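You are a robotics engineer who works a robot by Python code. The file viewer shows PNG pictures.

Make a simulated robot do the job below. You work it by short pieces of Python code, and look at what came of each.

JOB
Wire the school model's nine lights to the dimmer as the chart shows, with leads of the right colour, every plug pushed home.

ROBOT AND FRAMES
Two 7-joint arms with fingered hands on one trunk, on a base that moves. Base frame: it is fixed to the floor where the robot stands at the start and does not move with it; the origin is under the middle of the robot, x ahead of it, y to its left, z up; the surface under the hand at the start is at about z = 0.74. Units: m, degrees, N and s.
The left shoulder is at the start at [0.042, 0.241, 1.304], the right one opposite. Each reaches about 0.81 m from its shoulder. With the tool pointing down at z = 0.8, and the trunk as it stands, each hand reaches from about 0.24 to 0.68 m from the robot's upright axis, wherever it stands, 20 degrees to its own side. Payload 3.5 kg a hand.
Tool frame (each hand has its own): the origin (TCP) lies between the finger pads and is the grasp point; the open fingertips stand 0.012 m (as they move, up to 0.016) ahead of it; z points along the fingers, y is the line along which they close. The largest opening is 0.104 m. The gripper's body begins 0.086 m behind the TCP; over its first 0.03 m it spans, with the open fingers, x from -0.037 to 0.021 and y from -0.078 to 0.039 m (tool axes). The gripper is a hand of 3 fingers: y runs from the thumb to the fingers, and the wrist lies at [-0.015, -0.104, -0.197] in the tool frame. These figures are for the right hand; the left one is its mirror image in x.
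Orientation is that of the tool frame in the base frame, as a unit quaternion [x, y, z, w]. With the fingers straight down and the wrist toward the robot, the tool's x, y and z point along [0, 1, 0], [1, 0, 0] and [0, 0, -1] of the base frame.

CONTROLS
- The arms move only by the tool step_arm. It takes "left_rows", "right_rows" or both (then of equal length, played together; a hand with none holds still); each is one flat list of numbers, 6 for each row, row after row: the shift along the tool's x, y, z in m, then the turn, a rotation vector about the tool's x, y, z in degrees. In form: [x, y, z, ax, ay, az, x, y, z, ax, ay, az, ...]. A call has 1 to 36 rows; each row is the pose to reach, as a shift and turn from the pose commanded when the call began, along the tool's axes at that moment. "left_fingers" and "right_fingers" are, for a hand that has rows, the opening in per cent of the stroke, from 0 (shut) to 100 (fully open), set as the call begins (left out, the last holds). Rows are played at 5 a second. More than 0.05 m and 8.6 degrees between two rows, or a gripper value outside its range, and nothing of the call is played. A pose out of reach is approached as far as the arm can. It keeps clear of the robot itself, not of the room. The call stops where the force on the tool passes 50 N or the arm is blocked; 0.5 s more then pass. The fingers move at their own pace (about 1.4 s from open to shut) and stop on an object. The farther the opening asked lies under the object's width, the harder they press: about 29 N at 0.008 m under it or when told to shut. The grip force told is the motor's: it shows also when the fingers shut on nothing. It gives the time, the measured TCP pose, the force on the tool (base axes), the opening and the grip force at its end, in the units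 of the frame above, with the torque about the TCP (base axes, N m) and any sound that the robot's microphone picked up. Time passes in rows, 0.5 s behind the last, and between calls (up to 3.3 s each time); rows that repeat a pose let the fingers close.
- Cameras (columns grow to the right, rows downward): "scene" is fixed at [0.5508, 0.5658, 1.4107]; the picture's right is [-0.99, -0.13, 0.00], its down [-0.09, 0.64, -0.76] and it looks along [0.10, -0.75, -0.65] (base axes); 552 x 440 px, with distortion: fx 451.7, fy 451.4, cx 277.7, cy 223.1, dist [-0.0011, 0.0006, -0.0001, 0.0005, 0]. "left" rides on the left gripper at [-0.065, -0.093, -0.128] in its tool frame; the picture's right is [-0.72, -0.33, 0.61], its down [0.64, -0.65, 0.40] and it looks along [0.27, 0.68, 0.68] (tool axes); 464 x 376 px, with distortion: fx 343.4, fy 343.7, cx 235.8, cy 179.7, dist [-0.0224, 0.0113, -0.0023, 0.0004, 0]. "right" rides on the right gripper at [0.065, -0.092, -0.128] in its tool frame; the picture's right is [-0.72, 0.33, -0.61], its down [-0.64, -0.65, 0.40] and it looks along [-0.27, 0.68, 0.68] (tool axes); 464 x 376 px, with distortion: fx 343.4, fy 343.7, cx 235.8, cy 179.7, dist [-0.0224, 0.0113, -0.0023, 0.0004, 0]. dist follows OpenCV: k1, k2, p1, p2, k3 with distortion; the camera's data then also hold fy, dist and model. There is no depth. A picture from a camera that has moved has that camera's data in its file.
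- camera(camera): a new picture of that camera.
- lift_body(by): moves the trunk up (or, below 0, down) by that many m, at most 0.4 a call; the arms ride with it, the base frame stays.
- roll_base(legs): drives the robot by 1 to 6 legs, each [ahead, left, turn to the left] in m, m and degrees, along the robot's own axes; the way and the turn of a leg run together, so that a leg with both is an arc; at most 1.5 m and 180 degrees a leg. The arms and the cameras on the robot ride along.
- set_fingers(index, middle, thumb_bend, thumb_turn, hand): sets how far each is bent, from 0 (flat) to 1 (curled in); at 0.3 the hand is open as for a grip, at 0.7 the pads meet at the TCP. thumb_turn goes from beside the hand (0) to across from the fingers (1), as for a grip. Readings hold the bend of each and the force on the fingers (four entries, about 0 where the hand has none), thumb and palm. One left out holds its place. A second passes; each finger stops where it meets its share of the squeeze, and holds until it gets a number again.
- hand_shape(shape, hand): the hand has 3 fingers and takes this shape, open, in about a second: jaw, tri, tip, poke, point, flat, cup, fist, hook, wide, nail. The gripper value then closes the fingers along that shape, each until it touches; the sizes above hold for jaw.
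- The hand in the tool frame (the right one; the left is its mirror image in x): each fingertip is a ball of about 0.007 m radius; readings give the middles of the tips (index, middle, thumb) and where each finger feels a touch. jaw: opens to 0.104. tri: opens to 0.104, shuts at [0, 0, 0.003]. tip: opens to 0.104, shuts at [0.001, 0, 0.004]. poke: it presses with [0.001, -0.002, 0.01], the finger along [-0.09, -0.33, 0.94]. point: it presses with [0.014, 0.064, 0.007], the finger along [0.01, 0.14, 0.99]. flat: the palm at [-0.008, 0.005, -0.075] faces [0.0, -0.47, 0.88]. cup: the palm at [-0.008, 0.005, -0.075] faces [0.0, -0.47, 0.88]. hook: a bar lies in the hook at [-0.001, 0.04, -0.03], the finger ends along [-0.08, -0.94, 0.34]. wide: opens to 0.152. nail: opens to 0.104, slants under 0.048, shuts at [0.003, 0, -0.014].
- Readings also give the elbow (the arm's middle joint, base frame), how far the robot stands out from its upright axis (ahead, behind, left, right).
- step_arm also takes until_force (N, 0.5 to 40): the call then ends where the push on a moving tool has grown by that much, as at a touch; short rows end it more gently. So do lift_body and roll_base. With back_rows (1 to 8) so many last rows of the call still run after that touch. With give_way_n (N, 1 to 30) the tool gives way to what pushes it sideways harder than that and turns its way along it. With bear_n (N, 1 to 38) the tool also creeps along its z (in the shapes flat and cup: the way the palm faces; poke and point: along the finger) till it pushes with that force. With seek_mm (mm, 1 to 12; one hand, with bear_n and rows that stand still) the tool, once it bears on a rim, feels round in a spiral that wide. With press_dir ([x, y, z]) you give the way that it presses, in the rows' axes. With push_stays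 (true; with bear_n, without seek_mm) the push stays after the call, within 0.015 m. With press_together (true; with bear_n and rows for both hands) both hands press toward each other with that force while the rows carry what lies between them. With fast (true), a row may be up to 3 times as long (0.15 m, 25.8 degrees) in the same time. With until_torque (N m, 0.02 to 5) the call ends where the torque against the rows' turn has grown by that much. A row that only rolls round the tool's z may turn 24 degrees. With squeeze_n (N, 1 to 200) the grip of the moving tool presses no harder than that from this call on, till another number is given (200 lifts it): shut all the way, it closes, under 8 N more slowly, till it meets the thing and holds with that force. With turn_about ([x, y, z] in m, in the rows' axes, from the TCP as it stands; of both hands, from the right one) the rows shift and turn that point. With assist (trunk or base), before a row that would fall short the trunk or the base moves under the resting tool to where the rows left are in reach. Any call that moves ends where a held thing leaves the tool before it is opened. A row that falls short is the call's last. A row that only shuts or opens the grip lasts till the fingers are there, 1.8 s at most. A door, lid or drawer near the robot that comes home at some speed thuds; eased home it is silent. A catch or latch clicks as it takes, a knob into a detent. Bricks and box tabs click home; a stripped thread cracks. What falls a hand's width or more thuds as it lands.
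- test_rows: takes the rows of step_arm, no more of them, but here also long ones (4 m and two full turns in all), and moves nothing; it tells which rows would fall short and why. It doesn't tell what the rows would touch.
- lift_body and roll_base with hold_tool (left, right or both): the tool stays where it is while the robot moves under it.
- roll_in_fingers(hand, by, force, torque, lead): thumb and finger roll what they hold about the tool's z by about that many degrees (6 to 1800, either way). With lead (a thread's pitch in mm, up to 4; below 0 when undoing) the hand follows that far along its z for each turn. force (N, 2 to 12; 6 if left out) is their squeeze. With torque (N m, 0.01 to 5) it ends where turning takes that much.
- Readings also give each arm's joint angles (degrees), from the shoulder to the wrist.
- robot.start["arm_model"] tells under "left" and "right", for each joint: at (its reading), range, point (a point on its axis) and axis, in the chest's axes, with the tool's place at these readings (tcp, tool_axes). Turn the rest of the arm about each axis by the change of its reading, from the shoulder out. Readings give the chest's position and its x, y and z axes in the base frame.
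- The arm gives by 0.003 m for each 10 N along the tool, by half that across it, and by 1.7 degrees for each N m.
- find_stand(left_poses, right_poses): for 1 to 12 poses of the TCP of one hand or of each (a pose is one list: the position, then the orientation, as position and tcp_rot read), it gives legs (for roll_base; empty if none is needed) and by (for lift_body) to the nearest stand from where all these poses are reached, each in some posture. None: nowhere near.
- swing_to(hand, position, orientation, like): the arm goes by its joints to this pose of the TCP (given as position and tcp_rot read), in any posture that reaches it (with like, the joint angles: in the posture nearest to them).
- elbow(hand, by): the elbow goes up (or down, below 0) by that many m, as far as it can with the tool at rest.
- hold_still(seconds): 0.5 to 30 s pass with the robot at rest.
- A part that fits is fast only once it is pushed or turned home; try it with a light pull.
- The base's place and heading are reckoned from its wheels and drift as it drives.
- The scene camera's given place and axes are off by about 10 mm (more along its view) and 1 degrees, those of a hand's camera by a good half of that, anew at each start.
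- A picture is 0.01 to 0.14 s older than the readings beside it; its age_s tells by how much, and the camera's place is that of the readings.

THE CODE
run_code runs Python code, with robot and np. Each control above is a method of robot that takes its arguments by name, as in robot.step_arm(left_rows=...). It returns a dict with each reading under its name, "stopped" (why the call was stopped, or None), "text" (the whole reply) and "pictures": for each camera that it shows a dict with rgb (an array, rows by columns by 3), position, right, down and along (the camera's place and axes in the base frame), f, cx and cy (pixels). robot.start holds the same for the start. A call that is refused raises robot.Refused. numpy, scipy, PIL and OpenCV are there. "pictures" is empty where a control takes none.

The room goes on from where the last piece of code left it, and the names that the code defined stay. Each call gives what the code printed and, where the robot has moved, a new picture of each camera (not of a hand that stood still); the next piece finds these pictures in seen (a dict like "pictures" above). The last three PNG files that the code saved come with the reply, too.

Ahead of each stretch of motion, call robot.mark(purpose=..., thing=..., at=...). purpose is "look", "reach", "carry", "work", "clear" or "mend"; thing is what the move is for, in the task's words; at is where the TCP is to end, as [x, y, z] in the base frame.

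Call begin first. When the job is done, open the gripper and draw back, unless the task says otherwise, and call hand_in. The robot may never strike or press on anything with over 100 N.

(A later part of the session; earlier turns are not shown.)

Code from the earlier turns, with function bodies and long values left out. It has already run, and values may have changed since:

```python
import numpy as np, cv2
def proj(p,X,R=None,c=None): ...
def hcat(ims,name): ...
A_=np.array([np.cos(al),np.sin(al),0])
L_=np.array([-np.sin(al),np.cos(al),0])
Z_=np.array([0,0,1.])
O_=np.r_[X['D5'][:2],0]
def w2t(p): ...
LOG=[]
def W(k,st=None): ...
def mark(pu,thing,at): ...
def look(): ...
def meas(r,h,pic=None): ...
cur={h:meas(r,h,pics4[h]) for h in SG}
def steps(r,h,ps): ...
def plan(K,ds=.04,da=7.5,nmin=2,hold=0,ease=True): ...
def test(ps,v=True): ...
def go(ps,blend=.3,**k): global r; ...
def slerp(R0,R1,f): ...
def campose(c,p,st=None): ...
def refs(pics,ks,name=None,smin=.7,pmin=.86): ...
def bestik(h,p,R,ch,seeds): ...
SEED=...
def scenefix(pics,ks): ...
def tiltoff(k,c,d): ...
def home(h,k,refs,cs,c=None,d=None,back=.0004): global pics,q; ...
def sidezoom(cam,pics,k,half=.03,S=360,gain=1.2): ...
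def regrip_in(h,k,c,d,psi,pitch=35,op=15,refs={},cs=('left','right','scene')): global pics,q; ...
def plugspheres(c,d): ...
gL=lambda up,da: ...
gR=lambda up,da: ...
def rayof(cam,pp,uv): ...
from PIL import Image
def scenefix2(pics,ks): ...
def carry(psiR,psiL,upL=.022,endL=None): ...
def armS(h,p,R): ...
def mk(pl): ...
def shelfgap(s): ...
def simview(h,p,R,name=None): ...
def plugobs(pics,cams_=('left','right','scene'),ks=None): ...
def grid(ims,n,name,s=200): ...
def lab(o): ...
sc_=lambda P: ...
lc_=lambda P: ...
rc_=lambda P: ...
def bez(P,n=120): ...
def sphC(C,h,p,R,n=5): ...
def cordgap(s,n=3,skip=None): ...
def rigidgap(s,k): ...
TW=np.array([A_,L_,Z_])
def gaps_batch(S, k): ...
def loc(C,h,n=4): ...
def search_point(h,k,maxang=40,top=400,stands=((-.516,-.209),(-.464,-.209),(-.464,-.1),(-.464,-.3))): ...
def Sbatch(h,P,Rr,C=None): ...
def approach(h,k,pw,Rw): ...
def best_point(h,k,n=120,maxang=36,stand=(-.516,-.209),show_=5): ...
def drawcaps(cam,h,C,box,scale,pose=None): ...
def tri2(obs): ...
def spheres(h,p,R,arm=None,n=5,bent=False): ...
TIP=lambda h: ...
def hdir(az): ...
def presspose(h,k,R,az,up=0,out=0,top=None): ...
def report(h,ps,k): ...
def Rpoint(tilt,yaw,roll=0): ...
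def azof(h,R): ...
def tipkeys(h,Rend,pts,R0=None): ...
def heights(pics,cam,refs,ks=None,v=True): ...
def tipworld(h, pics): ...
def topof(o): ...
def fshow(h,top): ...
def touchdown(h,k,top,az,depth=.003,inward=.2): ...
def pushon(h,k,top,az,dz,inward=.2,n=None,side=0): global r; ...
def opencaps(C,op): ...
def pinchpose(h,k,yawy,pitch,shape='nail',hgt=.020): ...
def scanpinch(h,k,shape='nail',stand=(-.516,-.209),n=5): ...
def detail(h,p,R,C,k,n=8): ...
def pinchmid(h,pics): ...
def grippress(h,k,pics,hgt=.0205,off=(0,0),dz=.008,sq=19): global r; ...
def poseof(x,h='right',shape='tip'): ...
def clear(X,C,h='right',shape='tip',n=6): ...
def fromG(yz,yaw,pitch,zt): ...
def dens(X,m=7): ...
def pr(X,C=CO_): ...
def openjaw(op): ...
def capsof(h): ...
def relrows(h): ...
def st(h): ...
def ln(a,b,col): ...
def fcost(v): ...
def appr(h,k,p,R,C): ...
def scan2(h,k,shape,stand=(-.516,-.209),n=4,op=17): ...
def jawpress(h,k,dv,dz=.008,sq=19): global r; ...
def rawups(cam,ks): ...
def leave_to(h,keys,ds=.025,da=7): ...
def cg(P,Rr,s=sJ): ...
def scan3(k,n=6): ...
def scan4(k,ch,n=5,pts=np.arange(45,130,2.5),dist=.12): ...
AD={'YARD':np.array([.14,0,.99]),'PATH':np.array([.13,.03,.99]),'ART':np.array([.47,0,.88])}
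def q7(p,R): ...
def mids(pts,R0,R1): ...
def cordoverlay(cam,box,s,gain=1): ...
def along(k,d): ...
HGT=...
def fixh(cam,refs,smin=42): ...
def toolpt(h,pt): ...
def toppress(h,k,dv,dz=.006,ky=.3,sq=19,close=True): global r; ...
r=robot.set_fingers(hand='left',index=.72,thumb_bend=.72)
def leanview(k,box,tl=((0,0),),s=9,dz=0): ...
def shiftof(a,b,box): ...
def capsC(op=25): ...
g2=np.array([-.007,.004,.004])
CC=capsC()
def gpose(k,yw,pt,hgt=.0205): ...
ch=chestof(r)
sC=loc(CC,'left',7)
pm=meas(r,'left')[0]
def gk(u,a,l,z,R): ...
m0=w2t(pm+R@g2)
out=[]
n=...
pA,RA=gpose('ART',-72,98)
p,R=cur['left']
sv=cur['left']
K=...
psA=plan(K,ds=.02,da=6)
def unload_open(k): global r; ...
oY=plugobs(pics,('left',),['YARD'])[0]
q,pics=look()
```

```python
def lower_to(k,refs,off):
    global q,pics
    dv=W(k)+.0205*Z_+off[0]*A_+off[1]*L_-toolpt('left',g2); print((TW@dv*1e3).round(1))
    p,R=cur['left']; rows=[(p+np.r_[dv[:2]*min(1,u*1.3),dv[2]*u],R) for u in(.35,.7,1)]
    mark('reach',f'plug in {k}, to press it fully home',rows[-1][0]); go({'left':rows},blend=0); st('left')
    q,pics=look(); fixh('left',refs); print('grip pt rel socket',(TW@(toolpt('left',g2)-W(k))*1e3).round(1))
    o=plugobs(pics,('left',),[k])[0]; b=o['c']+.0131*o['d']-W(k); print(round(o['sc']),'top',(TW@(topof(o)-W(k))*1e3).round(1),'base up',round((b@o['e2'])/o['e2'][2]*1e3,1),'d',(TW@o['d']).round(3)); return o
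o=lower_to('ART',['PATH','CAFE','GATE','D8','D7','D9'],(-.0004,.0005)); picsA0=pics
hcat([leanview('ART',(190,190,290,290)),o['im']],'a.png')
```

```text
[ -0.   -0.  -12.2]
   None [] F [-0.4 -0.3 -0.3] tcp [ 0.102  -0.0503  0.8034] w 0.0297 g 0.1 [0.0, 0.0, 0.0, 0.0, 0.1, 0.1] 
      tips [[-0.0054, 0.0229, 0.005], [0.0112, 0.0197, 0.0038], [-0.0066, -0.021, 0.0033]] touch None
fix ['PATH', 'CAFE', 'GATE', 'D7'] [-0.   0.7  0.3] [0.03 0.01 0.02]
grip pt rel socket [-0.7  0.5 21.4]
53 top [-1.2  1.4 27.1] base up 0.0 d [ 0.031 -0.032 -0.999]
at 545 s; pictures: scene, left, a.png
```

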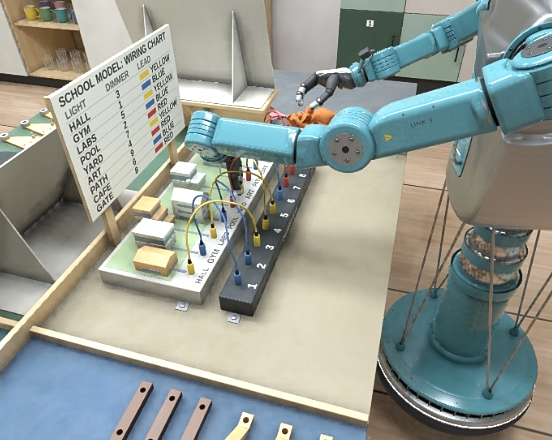

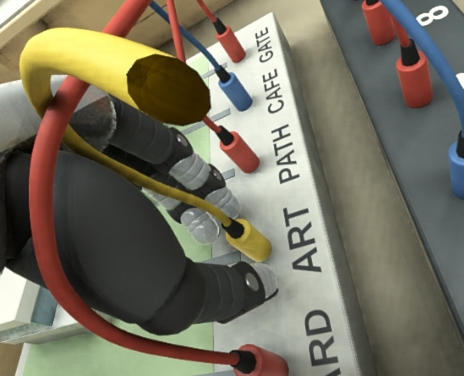

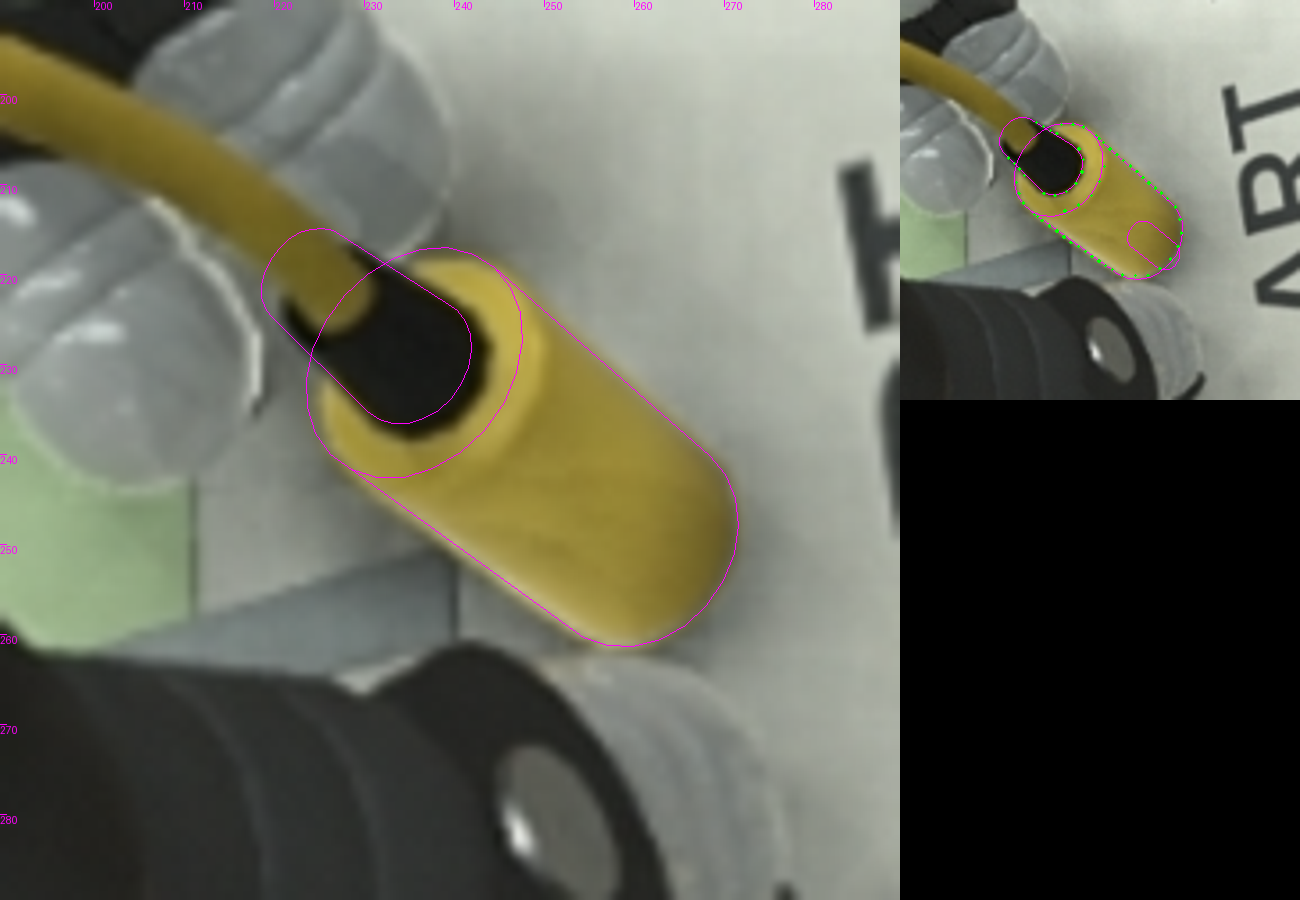

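```python
mark('work','press the plug in ART fully home',cur['left'][0]-.009*Z_)
r=robot.set_fingers(hand='left',index=.72,thumb_bend=.72); LOG.append(r); st('left')
Fv=np.array(r['left_ft_force']); lat=np.r_[Fv[:2],0]*.0005
toppress('left','ART',lat,dz=.0095,ky=.2,close=False)
q,pics=look(); fixh('left',['PATH','CAFE','GATE','D8','D7','D9']); print('grip pt rel socket',(TW@(toolpt('left',g2)-W('ART'))*1e3).round(1))
leanview('ART',(190,190,290,290)).save('a.png')
```

```text
None [] F [-0.2  0.4  0.3] tcp [ 0.1022 -0.0499  0.804 ] w 0.0068 g 10.7 [10.1, 0.0, 0.0, 0.0, 11.2, 0.1] 
      tips [[-0.0071, 0.0141, 0.0049], [0.0112, 0.0197, 0.0038], [-0.0052, -0.0056, 0.0029]] touch [[-0.0074, 0.0108, 0.0045], None, [-0.0072, -0.0013, 0.0043]]
   None [] F [ 1.2  1.1 11.1] tcp [ 0.1036 -0.0485  0.8014] w 0.0067 g 11.6 [11.4, 0.1, 0.0, 0.0, 12.0, 0.0] 
      tips [[-0.0065, 0.0153, 0.005], [0.0112, 0.0197, 0.0038], [-0.0068, -0.0054, 0.0034]] touch [[-0.0076, 0.011, 0.0049], None, [-0.0073, -0.0004, 0.0031]]
fix ['PATH', 'GATE', 'D7'] [-0.8  0.   0.6] [0.03 0.06 0.01]
grip pt rel socket [-0.   1.9 19.6]
at 548 s; pictures: scene, left, a.png
```

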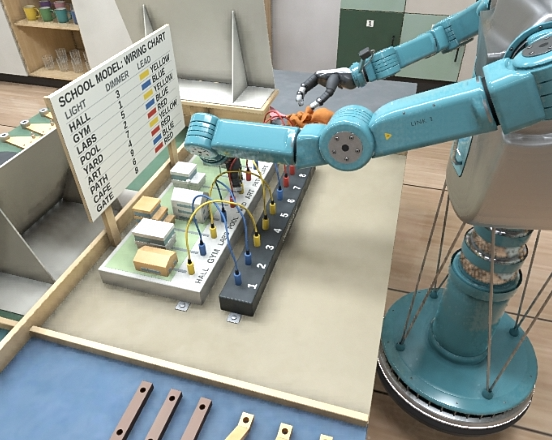

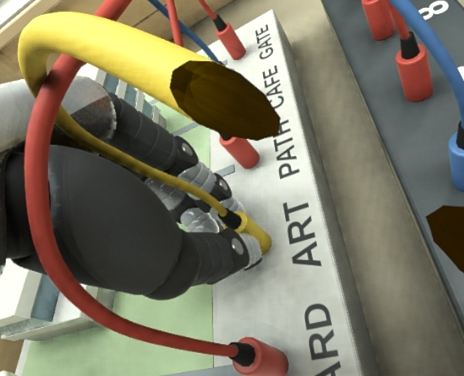

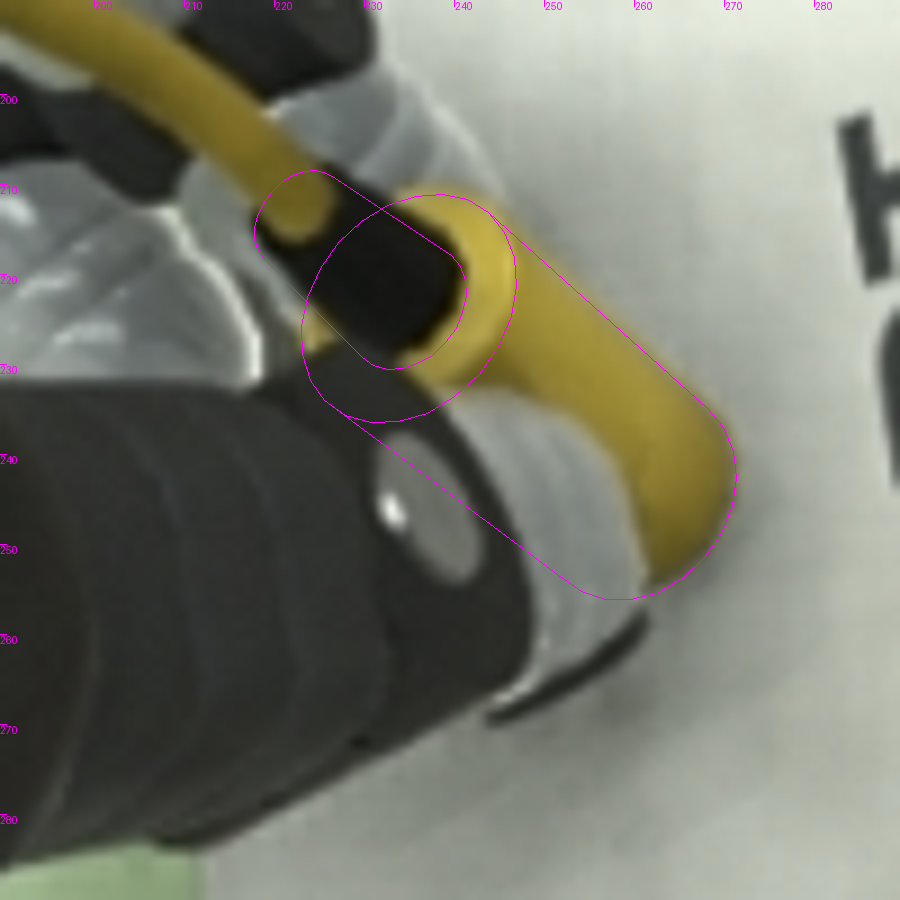

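```python
def planeview(p,k,half=.03,S=600,z=.779):
    R,cc_=campose('left',p); g_=np.linspace(half,-half,S); aa,ll=np.meshgrid(g_,g_,indexing='ij'); c=w2t(W(k))
    X=O_+(c[0]-.008+aa[...,None])*A_+(c[1]+ll[...,None])*L_+z*Z_; uv=proj(p,X.reshape(-1,3),R,cc_).reshape(S,S,2).astype(np.float32)
    return cv2.remap(np.asarray(p['rgb'],np.uint8),uv[...,0],uv[...,1],cv2.INTER_CUBIC)
def compare(p0,p1,k):
    A,B=planeview(p0,k),planeview(p1,k); g=lambda x:cv2.cvtColor(x,cv2.COLOR_RGB2GRAY).astype(np.float32)
    T=g(A)[400:570,120:480]; m=cv2.matchTemplate(g(B)[370:600,90:510],T,cv2.TM_CCOEFF_NORMED); j,i=np.unravel_index(m.argmax(),m.shape); print('label shift 0.1mm',i-30,j-30,m.max().round(3))
    B=np.roll(B,(30-j,30-i),(0,1)); o=np.dstack([g(A),g(B),g(B)]).astype(np.uint8)
    return [Image.fromarray(x) for x in(A,B,o)]
hcat(compare(picsA0['left'],pics['left'],'ART'),'a.png')
```

```text
label shift 0.1mm 0 0 0.998
at 548 s; pictures: a.png
```

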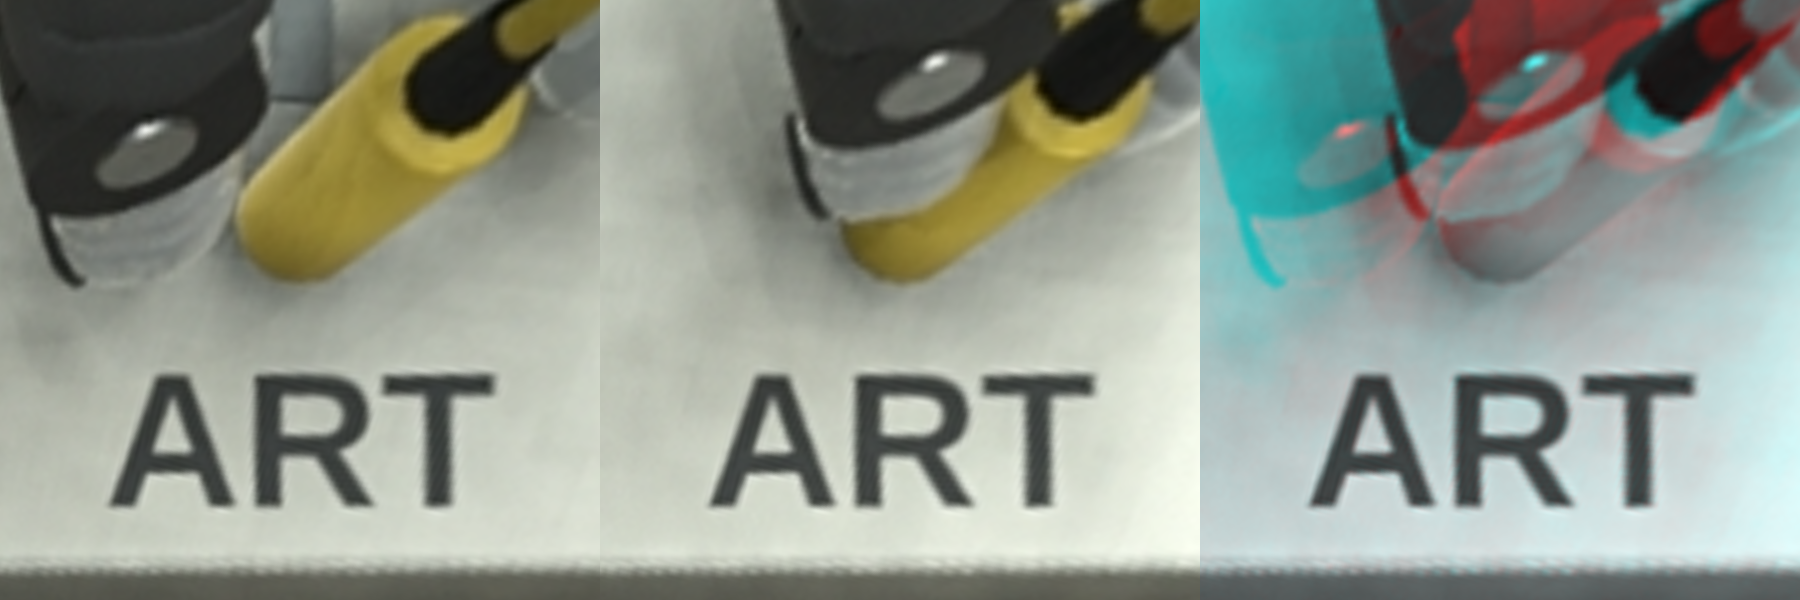

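```python
picsA1=pics
toppress('left','ART',.0003*A_+.0002*L_,dz=.0035,ky=.15,close=False)
q,pics=look(); fixh('left',['PATH','CAFE','GATE','D8','D7','D9']); print('grip pt rel socket',(TW@(toolpt('left',g2)-W('ART'))*1e3).round(1))
hcat(compare(picsA1['left'],pics['left'],'ART'),'a.png')
```

```text
None [] F [ 1.5  1.8 11.2] tcp [ 0.1039 -0.0477  0.7994] w 0.0057 g 11.1 [10.4, 0.0, 0.1, 0.1, 11.5, 0.1] 
      tips [[-0.0065, 0.0153, 0.005], [0.0112, 0.0197, 0.0038], [-0.0048, -0.0051, 0.0023]] touch [[-0.008, 0.0125, 0.0045], None, [-0.0068, 0.0003, 0.0031]]
fix ['PATH', 'CAFE', 'GATE', 'D7'] [-2.1  0.  -0.2] [0.05 0.1  0.02]
grip pt rel socket [-0.1  2.8 16.6]
label shift 0.1mm 0 -1 0.997
at 549 s; pictures: scene, left, a.png
```

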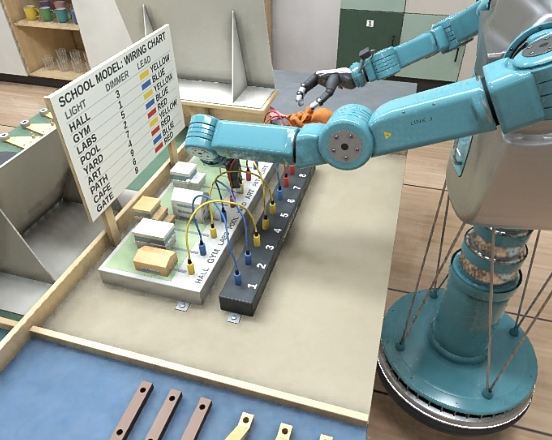

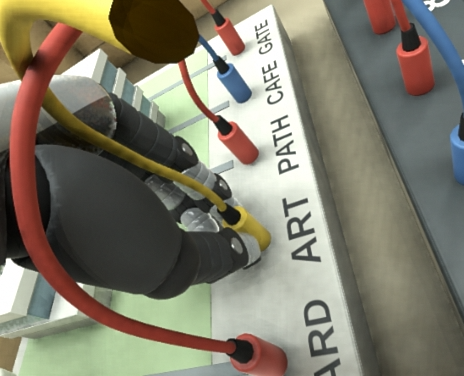

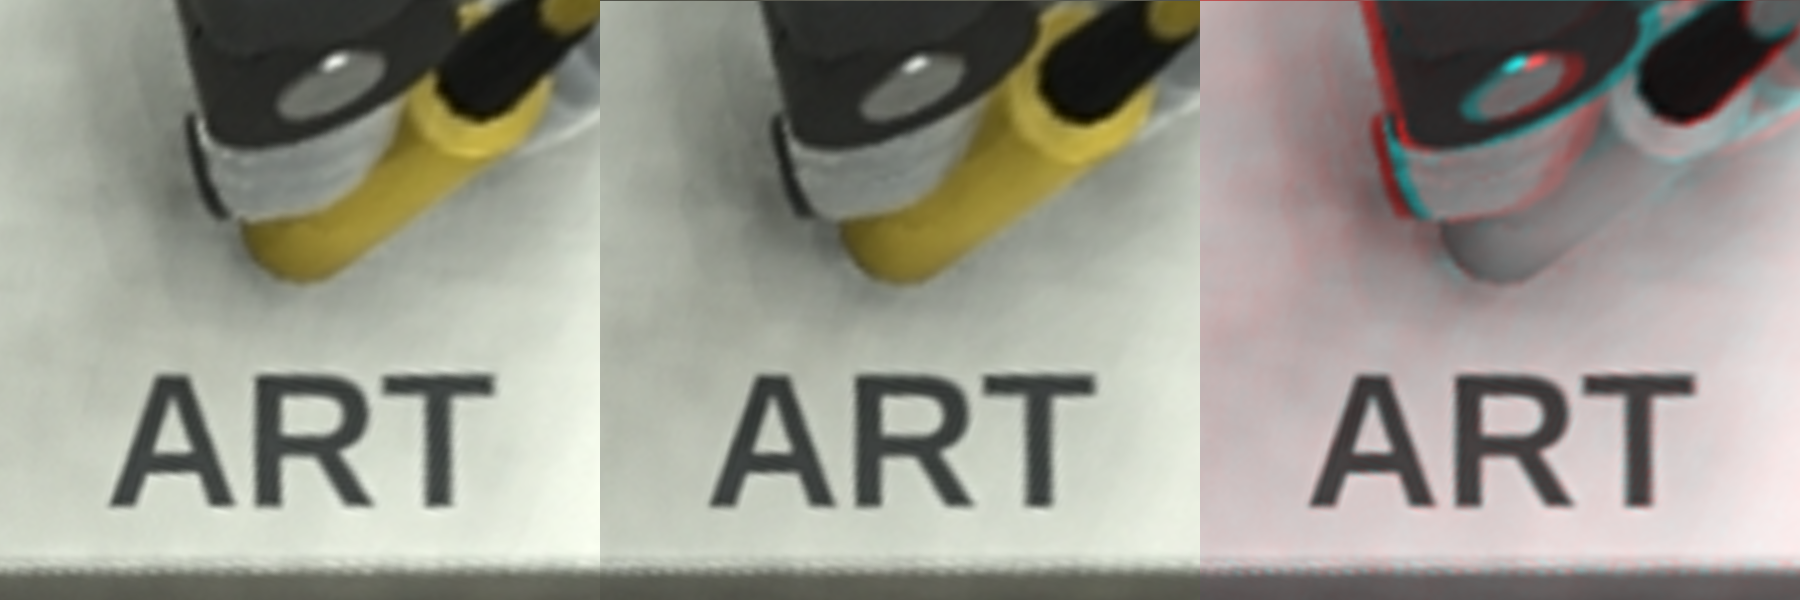

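```python
import inspect
st('left')
```

```text
   None [] F [ 1.5  1.8 11.2] tcp [ 0.1039 -0.0477  0.7994] w 0.0057 g 11.1 [10.4, 0.0, 0.1, 0.1, 11.5, 0.1] 
      tips [[-0.0065, 0.0153, 0.005], [0.0112, 0.0197, 0.0038], [-0.0048, -0.0051, 0.0023]] touch [[-0.008, 0.0125, 0.0045], None, [-0.0068, 0.0003, 0.0031]]
at 549 s; pictures: none, as the robot has not moved
```

```python
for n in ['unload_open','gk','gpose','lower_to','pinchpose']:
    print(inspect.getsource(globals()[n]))
print('g2',g2,'CC',CC.round(4))
print({k:np.round(v,3) for k,v in AD.items()})
print(refs, HGT)
print(w2t(cur['left'][0]), cur['left'][1].round(3))
```

```text
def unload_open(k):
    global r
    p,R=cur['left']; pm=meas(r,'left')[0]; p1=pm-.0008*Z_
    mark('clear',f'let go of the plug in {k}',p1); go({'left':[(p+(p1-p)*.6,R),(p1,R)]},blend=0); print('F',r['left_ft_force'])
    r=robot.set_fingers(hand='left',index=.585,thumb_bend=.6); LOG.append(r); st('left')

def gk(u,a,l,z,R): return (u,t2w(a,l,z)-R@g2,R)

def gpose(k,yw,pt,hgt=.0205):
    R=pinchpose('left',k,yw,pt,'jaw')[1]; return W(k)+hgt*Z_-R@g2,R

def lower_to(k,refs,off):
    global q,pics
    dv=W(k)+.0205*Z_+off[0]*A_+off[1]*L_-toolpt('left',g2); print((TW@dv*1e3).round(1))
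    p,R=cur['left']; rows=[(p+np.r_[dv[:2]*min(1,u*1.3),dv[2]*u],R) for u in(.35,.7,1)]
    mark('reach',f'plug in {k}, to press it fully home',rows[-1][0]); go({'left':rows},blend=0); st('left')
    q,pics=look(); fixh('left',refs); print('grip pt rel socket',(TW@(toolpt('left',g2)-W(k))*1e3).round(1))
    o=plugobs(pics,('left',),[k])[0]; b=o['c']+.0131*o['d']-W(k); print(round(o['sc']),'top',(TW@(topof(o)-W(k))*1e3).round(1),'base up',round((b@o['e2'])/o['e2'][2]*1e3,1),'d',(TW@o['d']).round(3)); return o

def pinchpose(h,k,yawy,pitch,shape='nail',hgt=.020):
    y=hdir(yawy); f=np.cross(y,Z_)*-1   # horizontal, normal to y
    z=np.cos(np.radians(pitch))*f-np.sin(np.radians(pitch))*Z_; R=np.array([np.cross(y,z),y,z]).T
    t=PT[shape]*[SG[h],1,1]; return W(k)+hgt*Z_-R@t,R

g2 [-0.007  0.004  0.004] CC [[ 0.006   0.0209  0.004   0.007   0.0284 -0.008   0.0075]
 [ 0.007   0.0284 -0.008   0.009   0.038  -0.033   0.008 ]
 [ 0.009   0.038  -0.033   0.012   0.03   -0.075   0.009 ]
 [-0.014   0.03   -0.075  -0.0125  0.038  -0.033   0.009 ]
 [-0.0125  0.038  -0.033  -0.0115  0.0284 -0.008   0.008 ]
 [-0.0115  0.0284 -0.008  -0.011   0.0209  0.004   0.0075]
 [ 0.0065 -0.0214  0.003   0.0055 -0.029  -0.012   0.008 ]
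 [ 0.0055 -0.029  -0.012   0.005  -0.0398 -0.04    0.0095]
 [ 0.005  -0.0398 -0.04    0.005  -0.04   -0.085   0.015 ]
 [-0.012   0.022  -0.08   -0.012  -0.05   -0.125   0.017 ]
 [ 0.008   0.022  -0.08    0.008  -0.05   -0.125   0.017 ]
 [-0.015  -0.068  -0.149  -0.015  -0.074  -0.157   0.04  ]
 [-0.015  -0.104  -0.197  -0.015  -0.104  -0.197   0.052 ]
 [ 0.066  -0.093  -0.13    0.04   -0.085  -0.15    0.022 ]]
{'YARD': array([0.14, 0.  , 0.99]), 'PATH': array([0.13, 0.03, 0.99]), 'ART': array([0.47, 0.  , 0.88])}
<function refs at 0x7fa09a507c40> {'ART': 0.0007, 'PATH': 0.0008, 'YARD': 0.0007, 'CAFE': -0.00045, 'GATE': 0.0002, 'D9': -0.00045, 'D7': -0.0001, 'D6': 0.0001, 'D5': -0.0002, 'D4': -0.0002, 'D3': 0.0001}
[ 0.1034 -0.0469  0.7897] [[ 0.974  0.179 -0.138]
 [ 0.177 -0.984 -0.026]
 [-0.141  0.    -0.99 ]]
at 549 s; pictures: none, as the robot has not moved
```

```python
unload_open('ART')
print('grip pt',w2t(cur['left'][0]+cur['left'][1]@g2))
q,pics=look()
Image.fromarray(np.asarray(pics['left']['rgb'])).resize((928,752),Image.BICUBIC).save('a.png')
```

```text
F [3.5, 0.1, -0.1]
   None [] F [-0.6 -0.9  0.3] tcp [ 0.1026 -0.0481  0.8003] w 0.0292 g 0.0 [0.0, 0.1, 0.1, 0.0, 0.1, 0.1] 
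      tips [[-0.0068, 0.0237, 0.0044], [0.0112, 0.0197, 0.0038], [-0.0055, -0.0208, 0.0033]] touch None
grip pt [ 0.0981 -0.0538  0.7956]
at 550 s; pictures: scene, left, a.png
```

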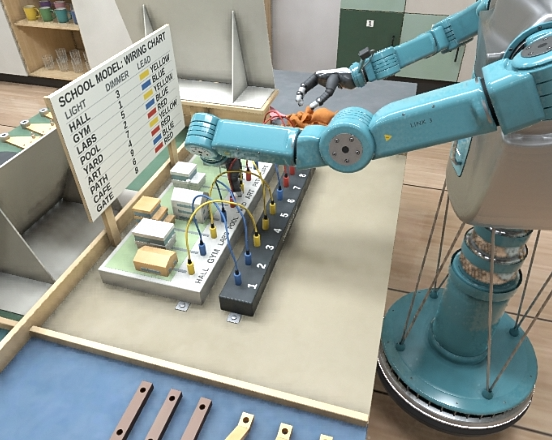

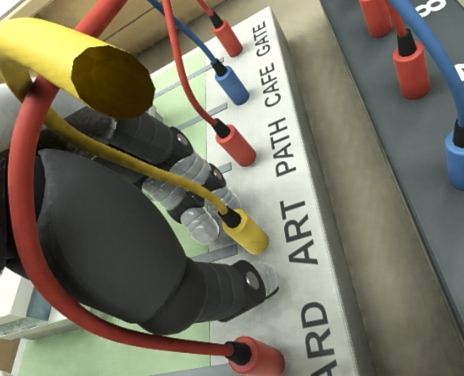

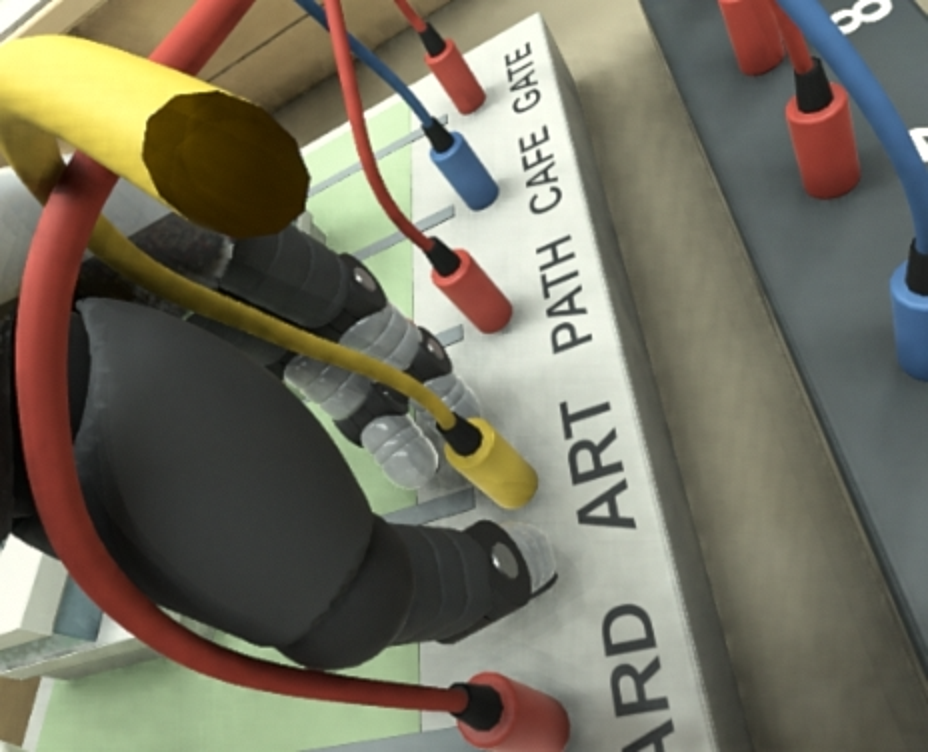

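```python
R0=cur['left'][1]; pP,RP=gpose('PATH',-66,99)
Rm=slerp(R0,RP,.5)
K=[gk(.14,.100,-.055,.82,R0),gk(.3,.110,-.055,.86,R0),gk(.42,.124,-.061,.89,slerp(R0,RP,.15)),gk(.56,.124,-.09,.905,Rm),gk(.74,.111,-.109,.872,RP),(1,pP+TW.T@AD['PATH']*.012,RP)]
ps=plan({'left':K},ds=.018)
test(ps)
for p,R in ps['left']:
    print(w2t(p+R@g2).round(3),detail('left',p,R,CC,'none')[:4])
```

```text
21 rows: every row is in reach
[ 0.098 -0.054  0.799] [(-0.008, 'cYARD', 8), (0.0, 'cART', 10), (0.002, 'ART', 0), (0.0078, 'YARD', 7)]
[ 0.098 -0.054  0.804] [(-0.0081, 'cYARD', 8), (0.0024, 'ART', 0), (0.0027, 'cART', 10), (0.01, 'YARD', 7)]
[ 0.099 -0.055  0.811] [(-0.0079, 'cYARD', 8), (0.0042, 'ART', 0), (0.0063, 'cART', 8), (0.0129, 'YARD', 7)]
[ 0.1   -0.055  0.82 ] [(-0.0075, 'cYARD', 8), (0.0055, 'cART', 8), (0.0073, 'ART', 0), (0.018, 'YARD', 7)]
[ 0.102 -0.055  0.83 ] [(-0.0069, 'cYARD', 8), (0.0053, 'cART', 8), (0.0135, 'ART', 0), (0.0238, 'YARD', 6)]
[ 0.105 -0.055  0.844] [(-0.0054, 'cYARD', 8), (0.0058, 'cART', 8), (0.0251, 'ART', 0), (0.0318, 'YARD', 6)]
[ 0.109 -0.055  0.858] [(-0.0014, 'cYARD', 8), (0.007, 'cART', 6), (0.0393, 'ART', 0), (0.0407, 'cPATH', 1)]
[ 0.117 -0.056  0.874] [(0.0068, 'cART', 6), (0.0118, 'cYARD', 8), (0.0492, 'cPATH', 0), (0.0515, 'cCAFE', 2)]
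[ 0.124 -0.06   0.888] [(0.0133, 'cART', 6), (0.0234, 'cYARD', 7), (0.0556, 'cCAFE', 2), (0.0569, 'cPATH', 0)]
[ 0.125 -0.07   0.897] [(0.0182, 'cART', 6), (0.0301, 'cYARD', 7), (0.0514, 'cCAFE', 1), (0.0564, 'cPATH', 0)]
[ 0.125 -0.085  0.904] [(0.0284, 'cART', 6), (0.0377, 'cYARD', 7), (0.0427, 'cCAFE', 1), (0.0527, 'cPATH', 0)]
[ 0.123 -0.094  0.903] [(0.0337, 'cART', 6), (0.0362, 'cCAFE', 0), (0.0399, 'cYARD', 7), (0.0471, 'cPATH', 0)]
[ 0.118 -0.102  0.893] [(0.0272, 'cCAFE', 1), (0.0322, 'cART', 7), (0.0354, 'cPATH', 0), (0.0358, 'cYARD', 8)]
[ 0.113 -0.108  0.879] [(0.0202, 'cCAFE', 1), (0.0236, 'cPATH', 0), (0.0273, 'cYARD', 8), (0.0275, 'cART', 8)]
[ 0.11  -0.109  0.867] [(0.0164, 'cPATH', 0), (0.0168, 'cCAFE', 1), (0.0211, 'cART', 8), (0.0219, 'cYARD', 8)]
[ 0.107 -0.11   0.856] [(0.0121, 'cPATH', 0), (0.0137, 'cCAFE', 2), (0.0158, 'cART', 8), (0.0199, 'cYARD', 8)]
[ 0.104 -0.11   0.845] [(0.01, 'cPATH', 0), (0.0116, 'cART', 8), (0.0117, 'cCAFE', 2), (0.0188, 'cYARD', 8)]
[ 0.102 -0.111  0.835] [(0.0084, 'cART', 8), (0.0092, 'cPATH', 0), (0.0108, 'cCAFE', 2), (0.0173, 'PATH', 0)]
[ 0.1   -0.111  0.826] [(0.006, 'cART', 8), (0.0086, 'cPATH', 0), (0.0104, 'PATH', 0), (0.0105, 'cCAFE', 2)]
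[ 0.099 -0.111  0.818] [(0.0043, 'cART', 8), (0.0071, 'PATH', 0), (0.0083, 'cPATH', 0), (0.0094, 'cCAFE', 10)]
[ 0.099 -0.111  0.811] [(0.0031, 'cART', 8), (0.0048, 'PATH', 0), (0.0085, 'cPATH', 0), (0.0095, 'cCAFE', 10)]
at 550 s; pictures: scene
```

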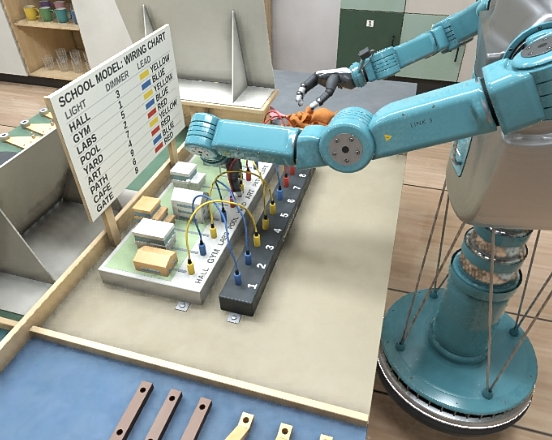

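```python
rows=ps['left']; rest=rows[13:]
mark('reach','plug in PATH, to press it fully home',rows[12][0])
go({'left':rows[:13]},blend=0); st('left')
q,pics=look()
Image.fromarray(np.asarray(pics['left']['rgb'])).resize((928,752),Image.BICUBIC).save('a.png')
```

```text
None [] F [ 0.1 -0.2 -0.4] tcp [ 0.1227 -0.0971  0.8966] w 0.0293 g 0.0 [0.0, 0.1, 0.1, 0.1, 0.1, 0.0] 
      tips [[-0.0068, 0.0237, 0.0044], [0.0112, 0.0197, 0.0038], [-0.0054, -0.0209, 0.0033]] touch None
at 553 s; pictures: scene, left, a.png
```

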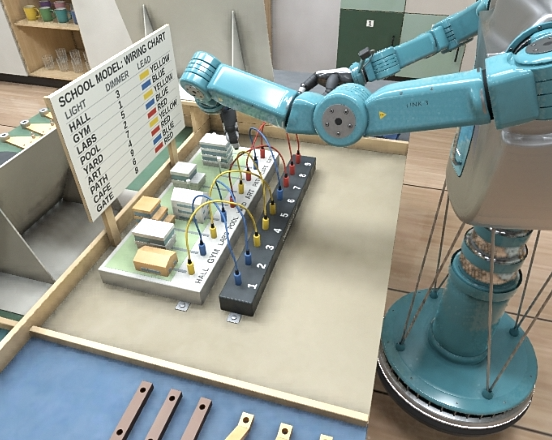

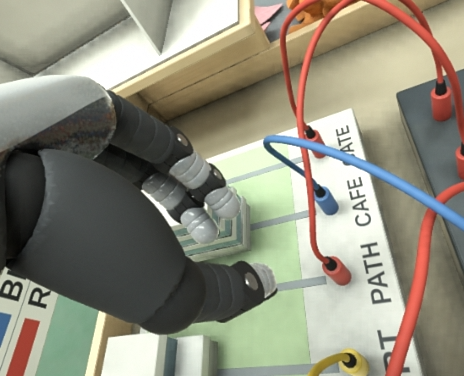

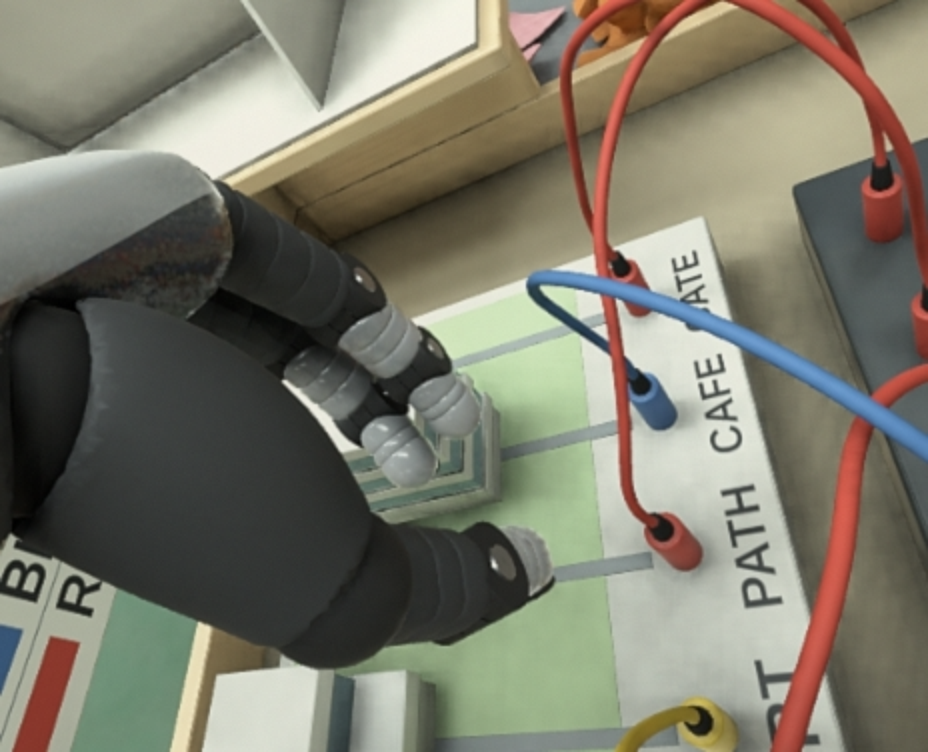

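```python
mark('reach','plug in PATH, to press it fully home',rest[-1][0])
go({'left':rest},blend=0); st('left')
q,pics=look(); fixh('left',['CAFE','GATE','D8','D9'])
print('grip pt rel socket',(TW@(toolpt('left',g2)-W('PATH'))*1e3).round(1))
for o in plugobs(pics,('left',),['PATH','CAFE','GATE','ART','D9','D8','D7']):
    k=o['k']; b=o['c']+.0131*o['d']-W(k); print(k,round(o['sc']),'top',(TW@(topof(o)-W(k))*1e3).round(1),'base up',round((b@o['e2'])/o['e2'][2]*1e3,1),'d',(TW@o['d']).round(3))
Image.fromarray(np.asarray(pics['left']['rgb'])).resize((1392,1128),Image.BICUBIC).save('a.png')
```

```text
None [] F [-0.1 -0.4 -0.4] tcp [ 0.1026 -0.1052  0.8154] w 0.0293 g 0.1 [0.1, 0.1, 0.1, 0.0, 0.0, 0.1] 
      tips [[-0.0068, 0.0237, 0.0044], [0.0112, 0.0197, 0.0038], [-0.0054, -0.0209, 0.0033]] touch None
fix ['GATE', 'D8', 'D9'] [-1.3  1.8 -0.3] [0.08 0.04 0.04]
grip pt rel socket [-1.   1.8 32.9]
PATH 50 top [-0.1  0.2 27.5] base up 0.9 d [-0.012 -0.007 -1.   ]
CAFE 32 top [-0.2  0.6 25.8] base up -0.7 d [-0.004 -0.017 -1.   ]
GATE 59 top [-0.1 -0.2 26.3] base up 0.2 d [ 0.001  0.002 -1.   ]
D9 42 top [-0.3  0.9 26.7] base up -0.4 d [ 0.014  0.005 -1.   ]
D8 45 top [ 1.1 -0.1 27.3] base up 0.0 d [-0.033  0.04  -0.999]
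at 555 s; pictures: scene, left, a.png
```

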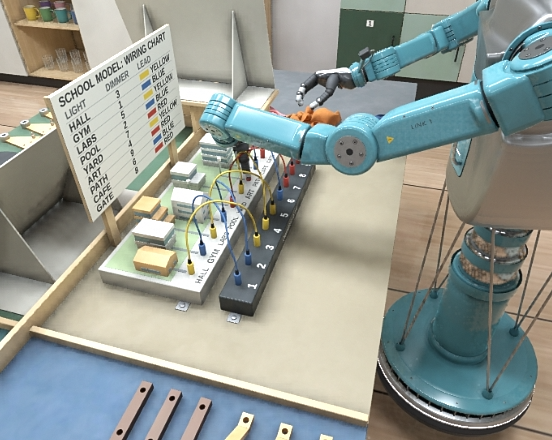

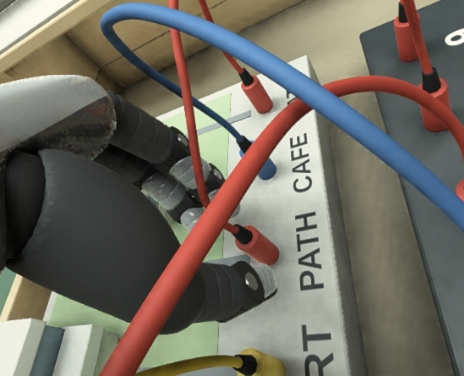

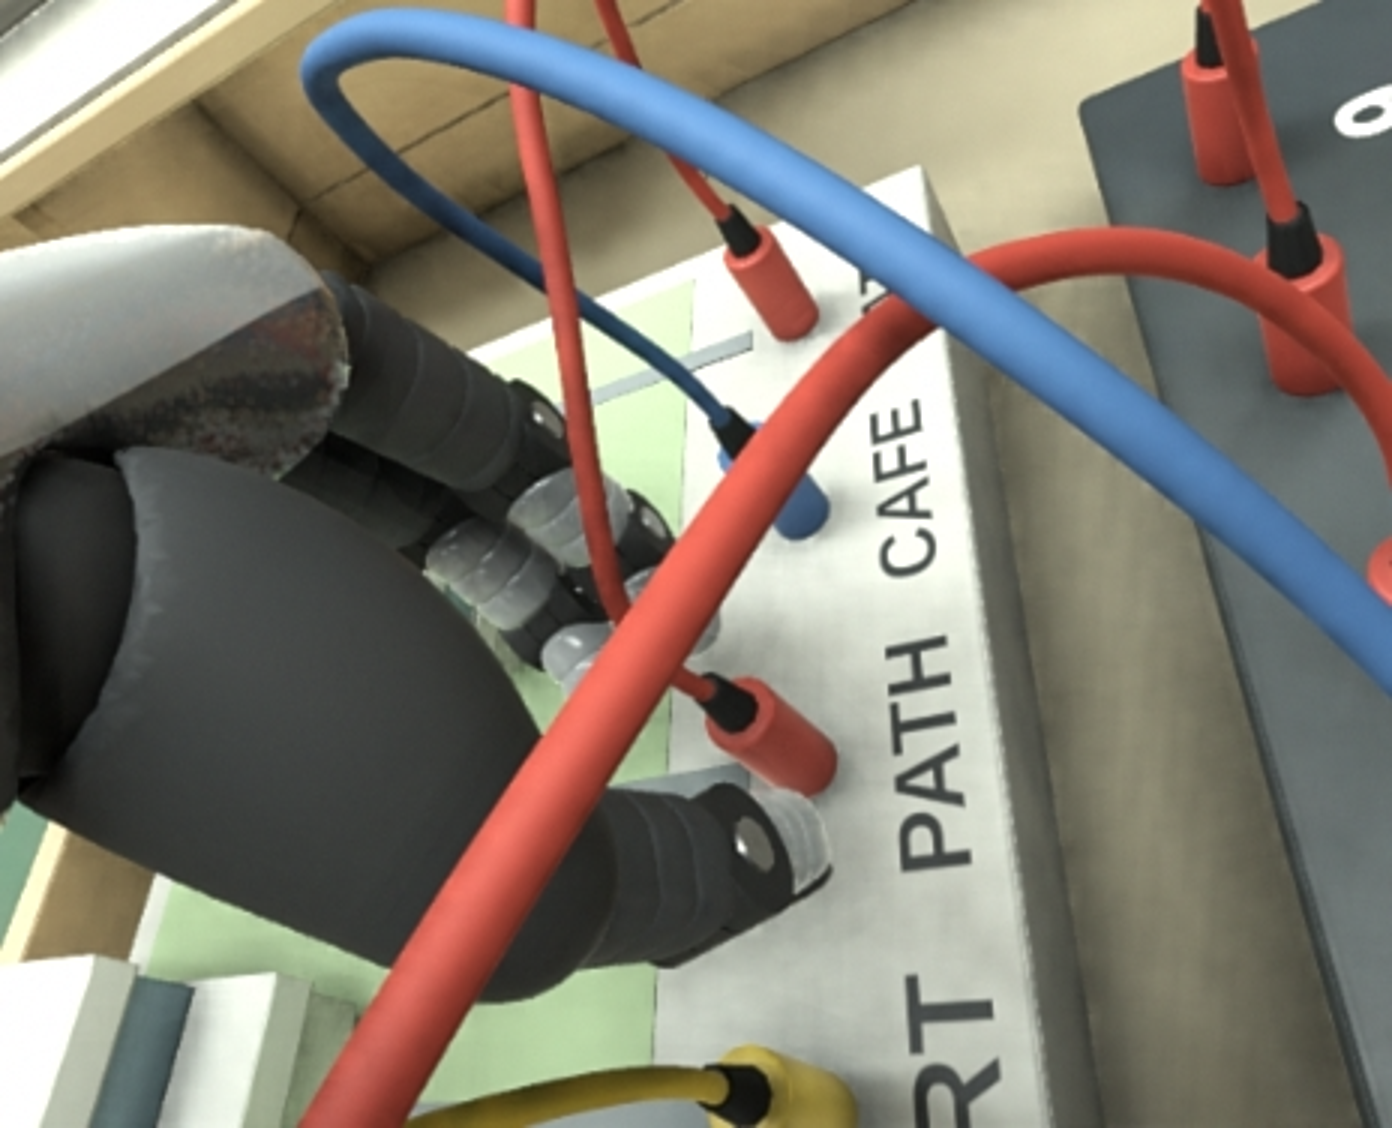

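```python
o=lower_to('PATH',['GATE','D8','D9','CAFE'],(0,0))
before={k:dict(v) for k,v in pics.items()}
Image.fromarray(np.asarray(pics['left']['rgb'])).resize((1392,1128),Image.BICUBIC).save('a.png')
```

```text
[  1.   -1.8 -12.4]
   None [] F [ 0.4 -0.1  0.3] tcp [ 0.1032 -0.1071  0.8034] w 0.0293 g 0.0 [0.1, 0.0, 0.0, 0.0, 0.1, 0.0] 
      tips [[-0.0068, 0.0237, 0.0044], [0.0112, 0.0197, 0.0038], [-0.0054, -0.0209, 0.0033]] touch None
fix ['GATE', 'CAFE'] [-0.1  0.4 -0.4] [ 0.04  0.   -0.02]
grip pt rel socket [ 0.9 -1.3 20.9]
50 top [ 0.1  0.2 27.7] base up 1.5 d [-0.007 -0.009 -1.   ]
at 556 s; pictures: scene, left, a.png
```

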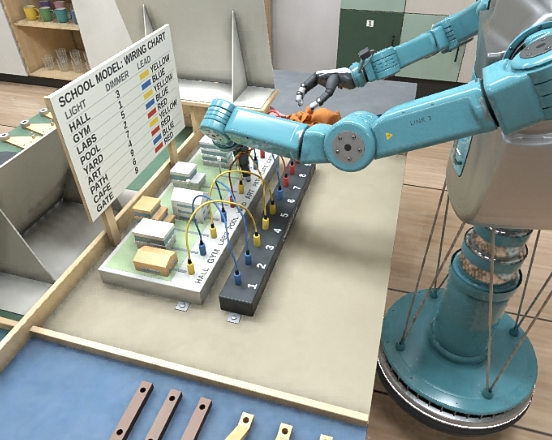

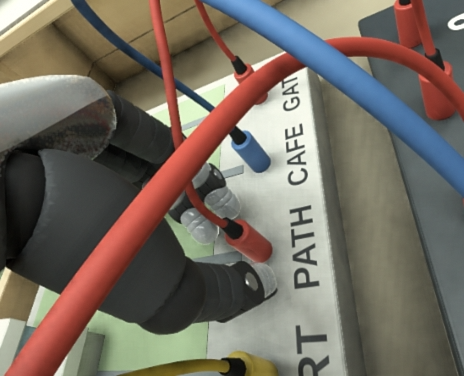

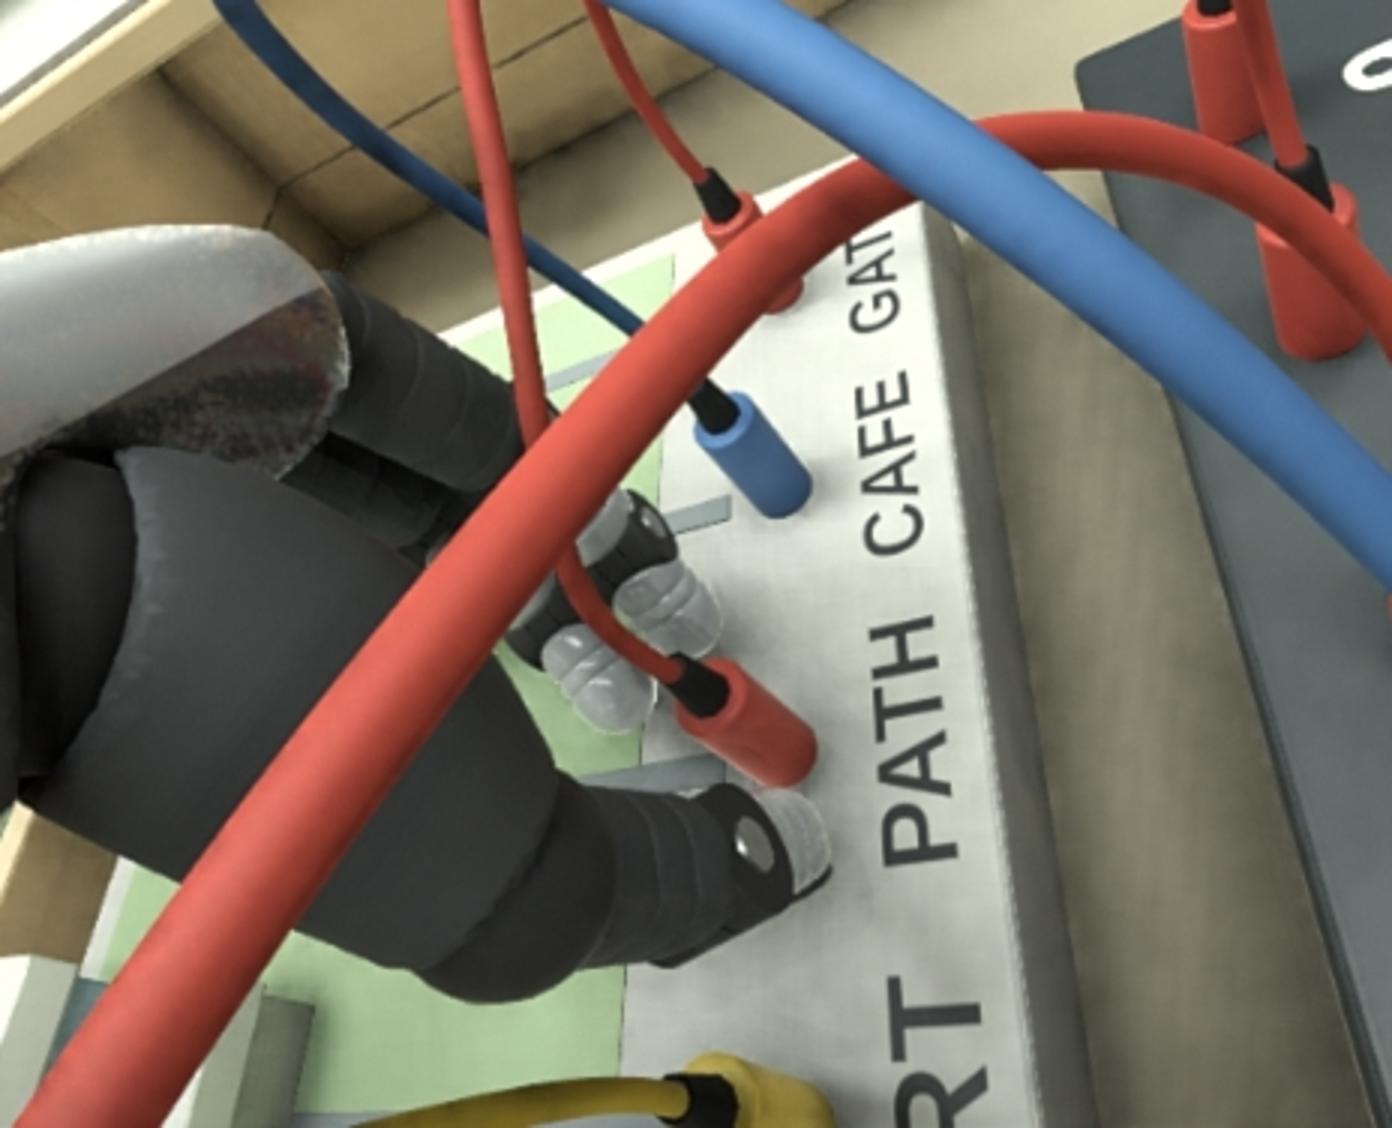

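```python
mark('work','grip the plug in PATH to press it fully home',cur['left'][0])
r=robot.set_fingers(hand='left',index=.72,thumb_bend=.72); LOG.append(r); st('left')
q,pics=look()
hcat(compare(before['left'],pics['left'],'PATH')).save('a.png')
```

```text
None [] F [-1.3  2.7  0.7] tcp [ 0.1031 -0.1066  0.8033] w 0.0068 g 10.0 [8.6, 0.1, 0.0, 0.0, 11.2, 0.1] 
      tips [[-0.0068, 0.017, 0.0061], [0.0112, 0.0197, 0.0038], [-0.006, -0.0048, 0.003]] touch [[-0.0071, 0.0129, 0.0053], None, [-0.0067, -0.0004, 0.0044]]
label shift 0.1mm -9 -5 0.992
Traceback (most recent call last):
  File "code363", line 4, in <module>
    hcat(compare(before['left'],pics['left'],'PATH')).save('a.png')
    ~~~~^^^^^^^^^^^^^^^^^^^^^^^^^^^^^^^^^^^^^^^^^^^^^
TypeError: hcat() missing 1 required positional argument: 'name'
at 557 s; pictures: scene, left
```

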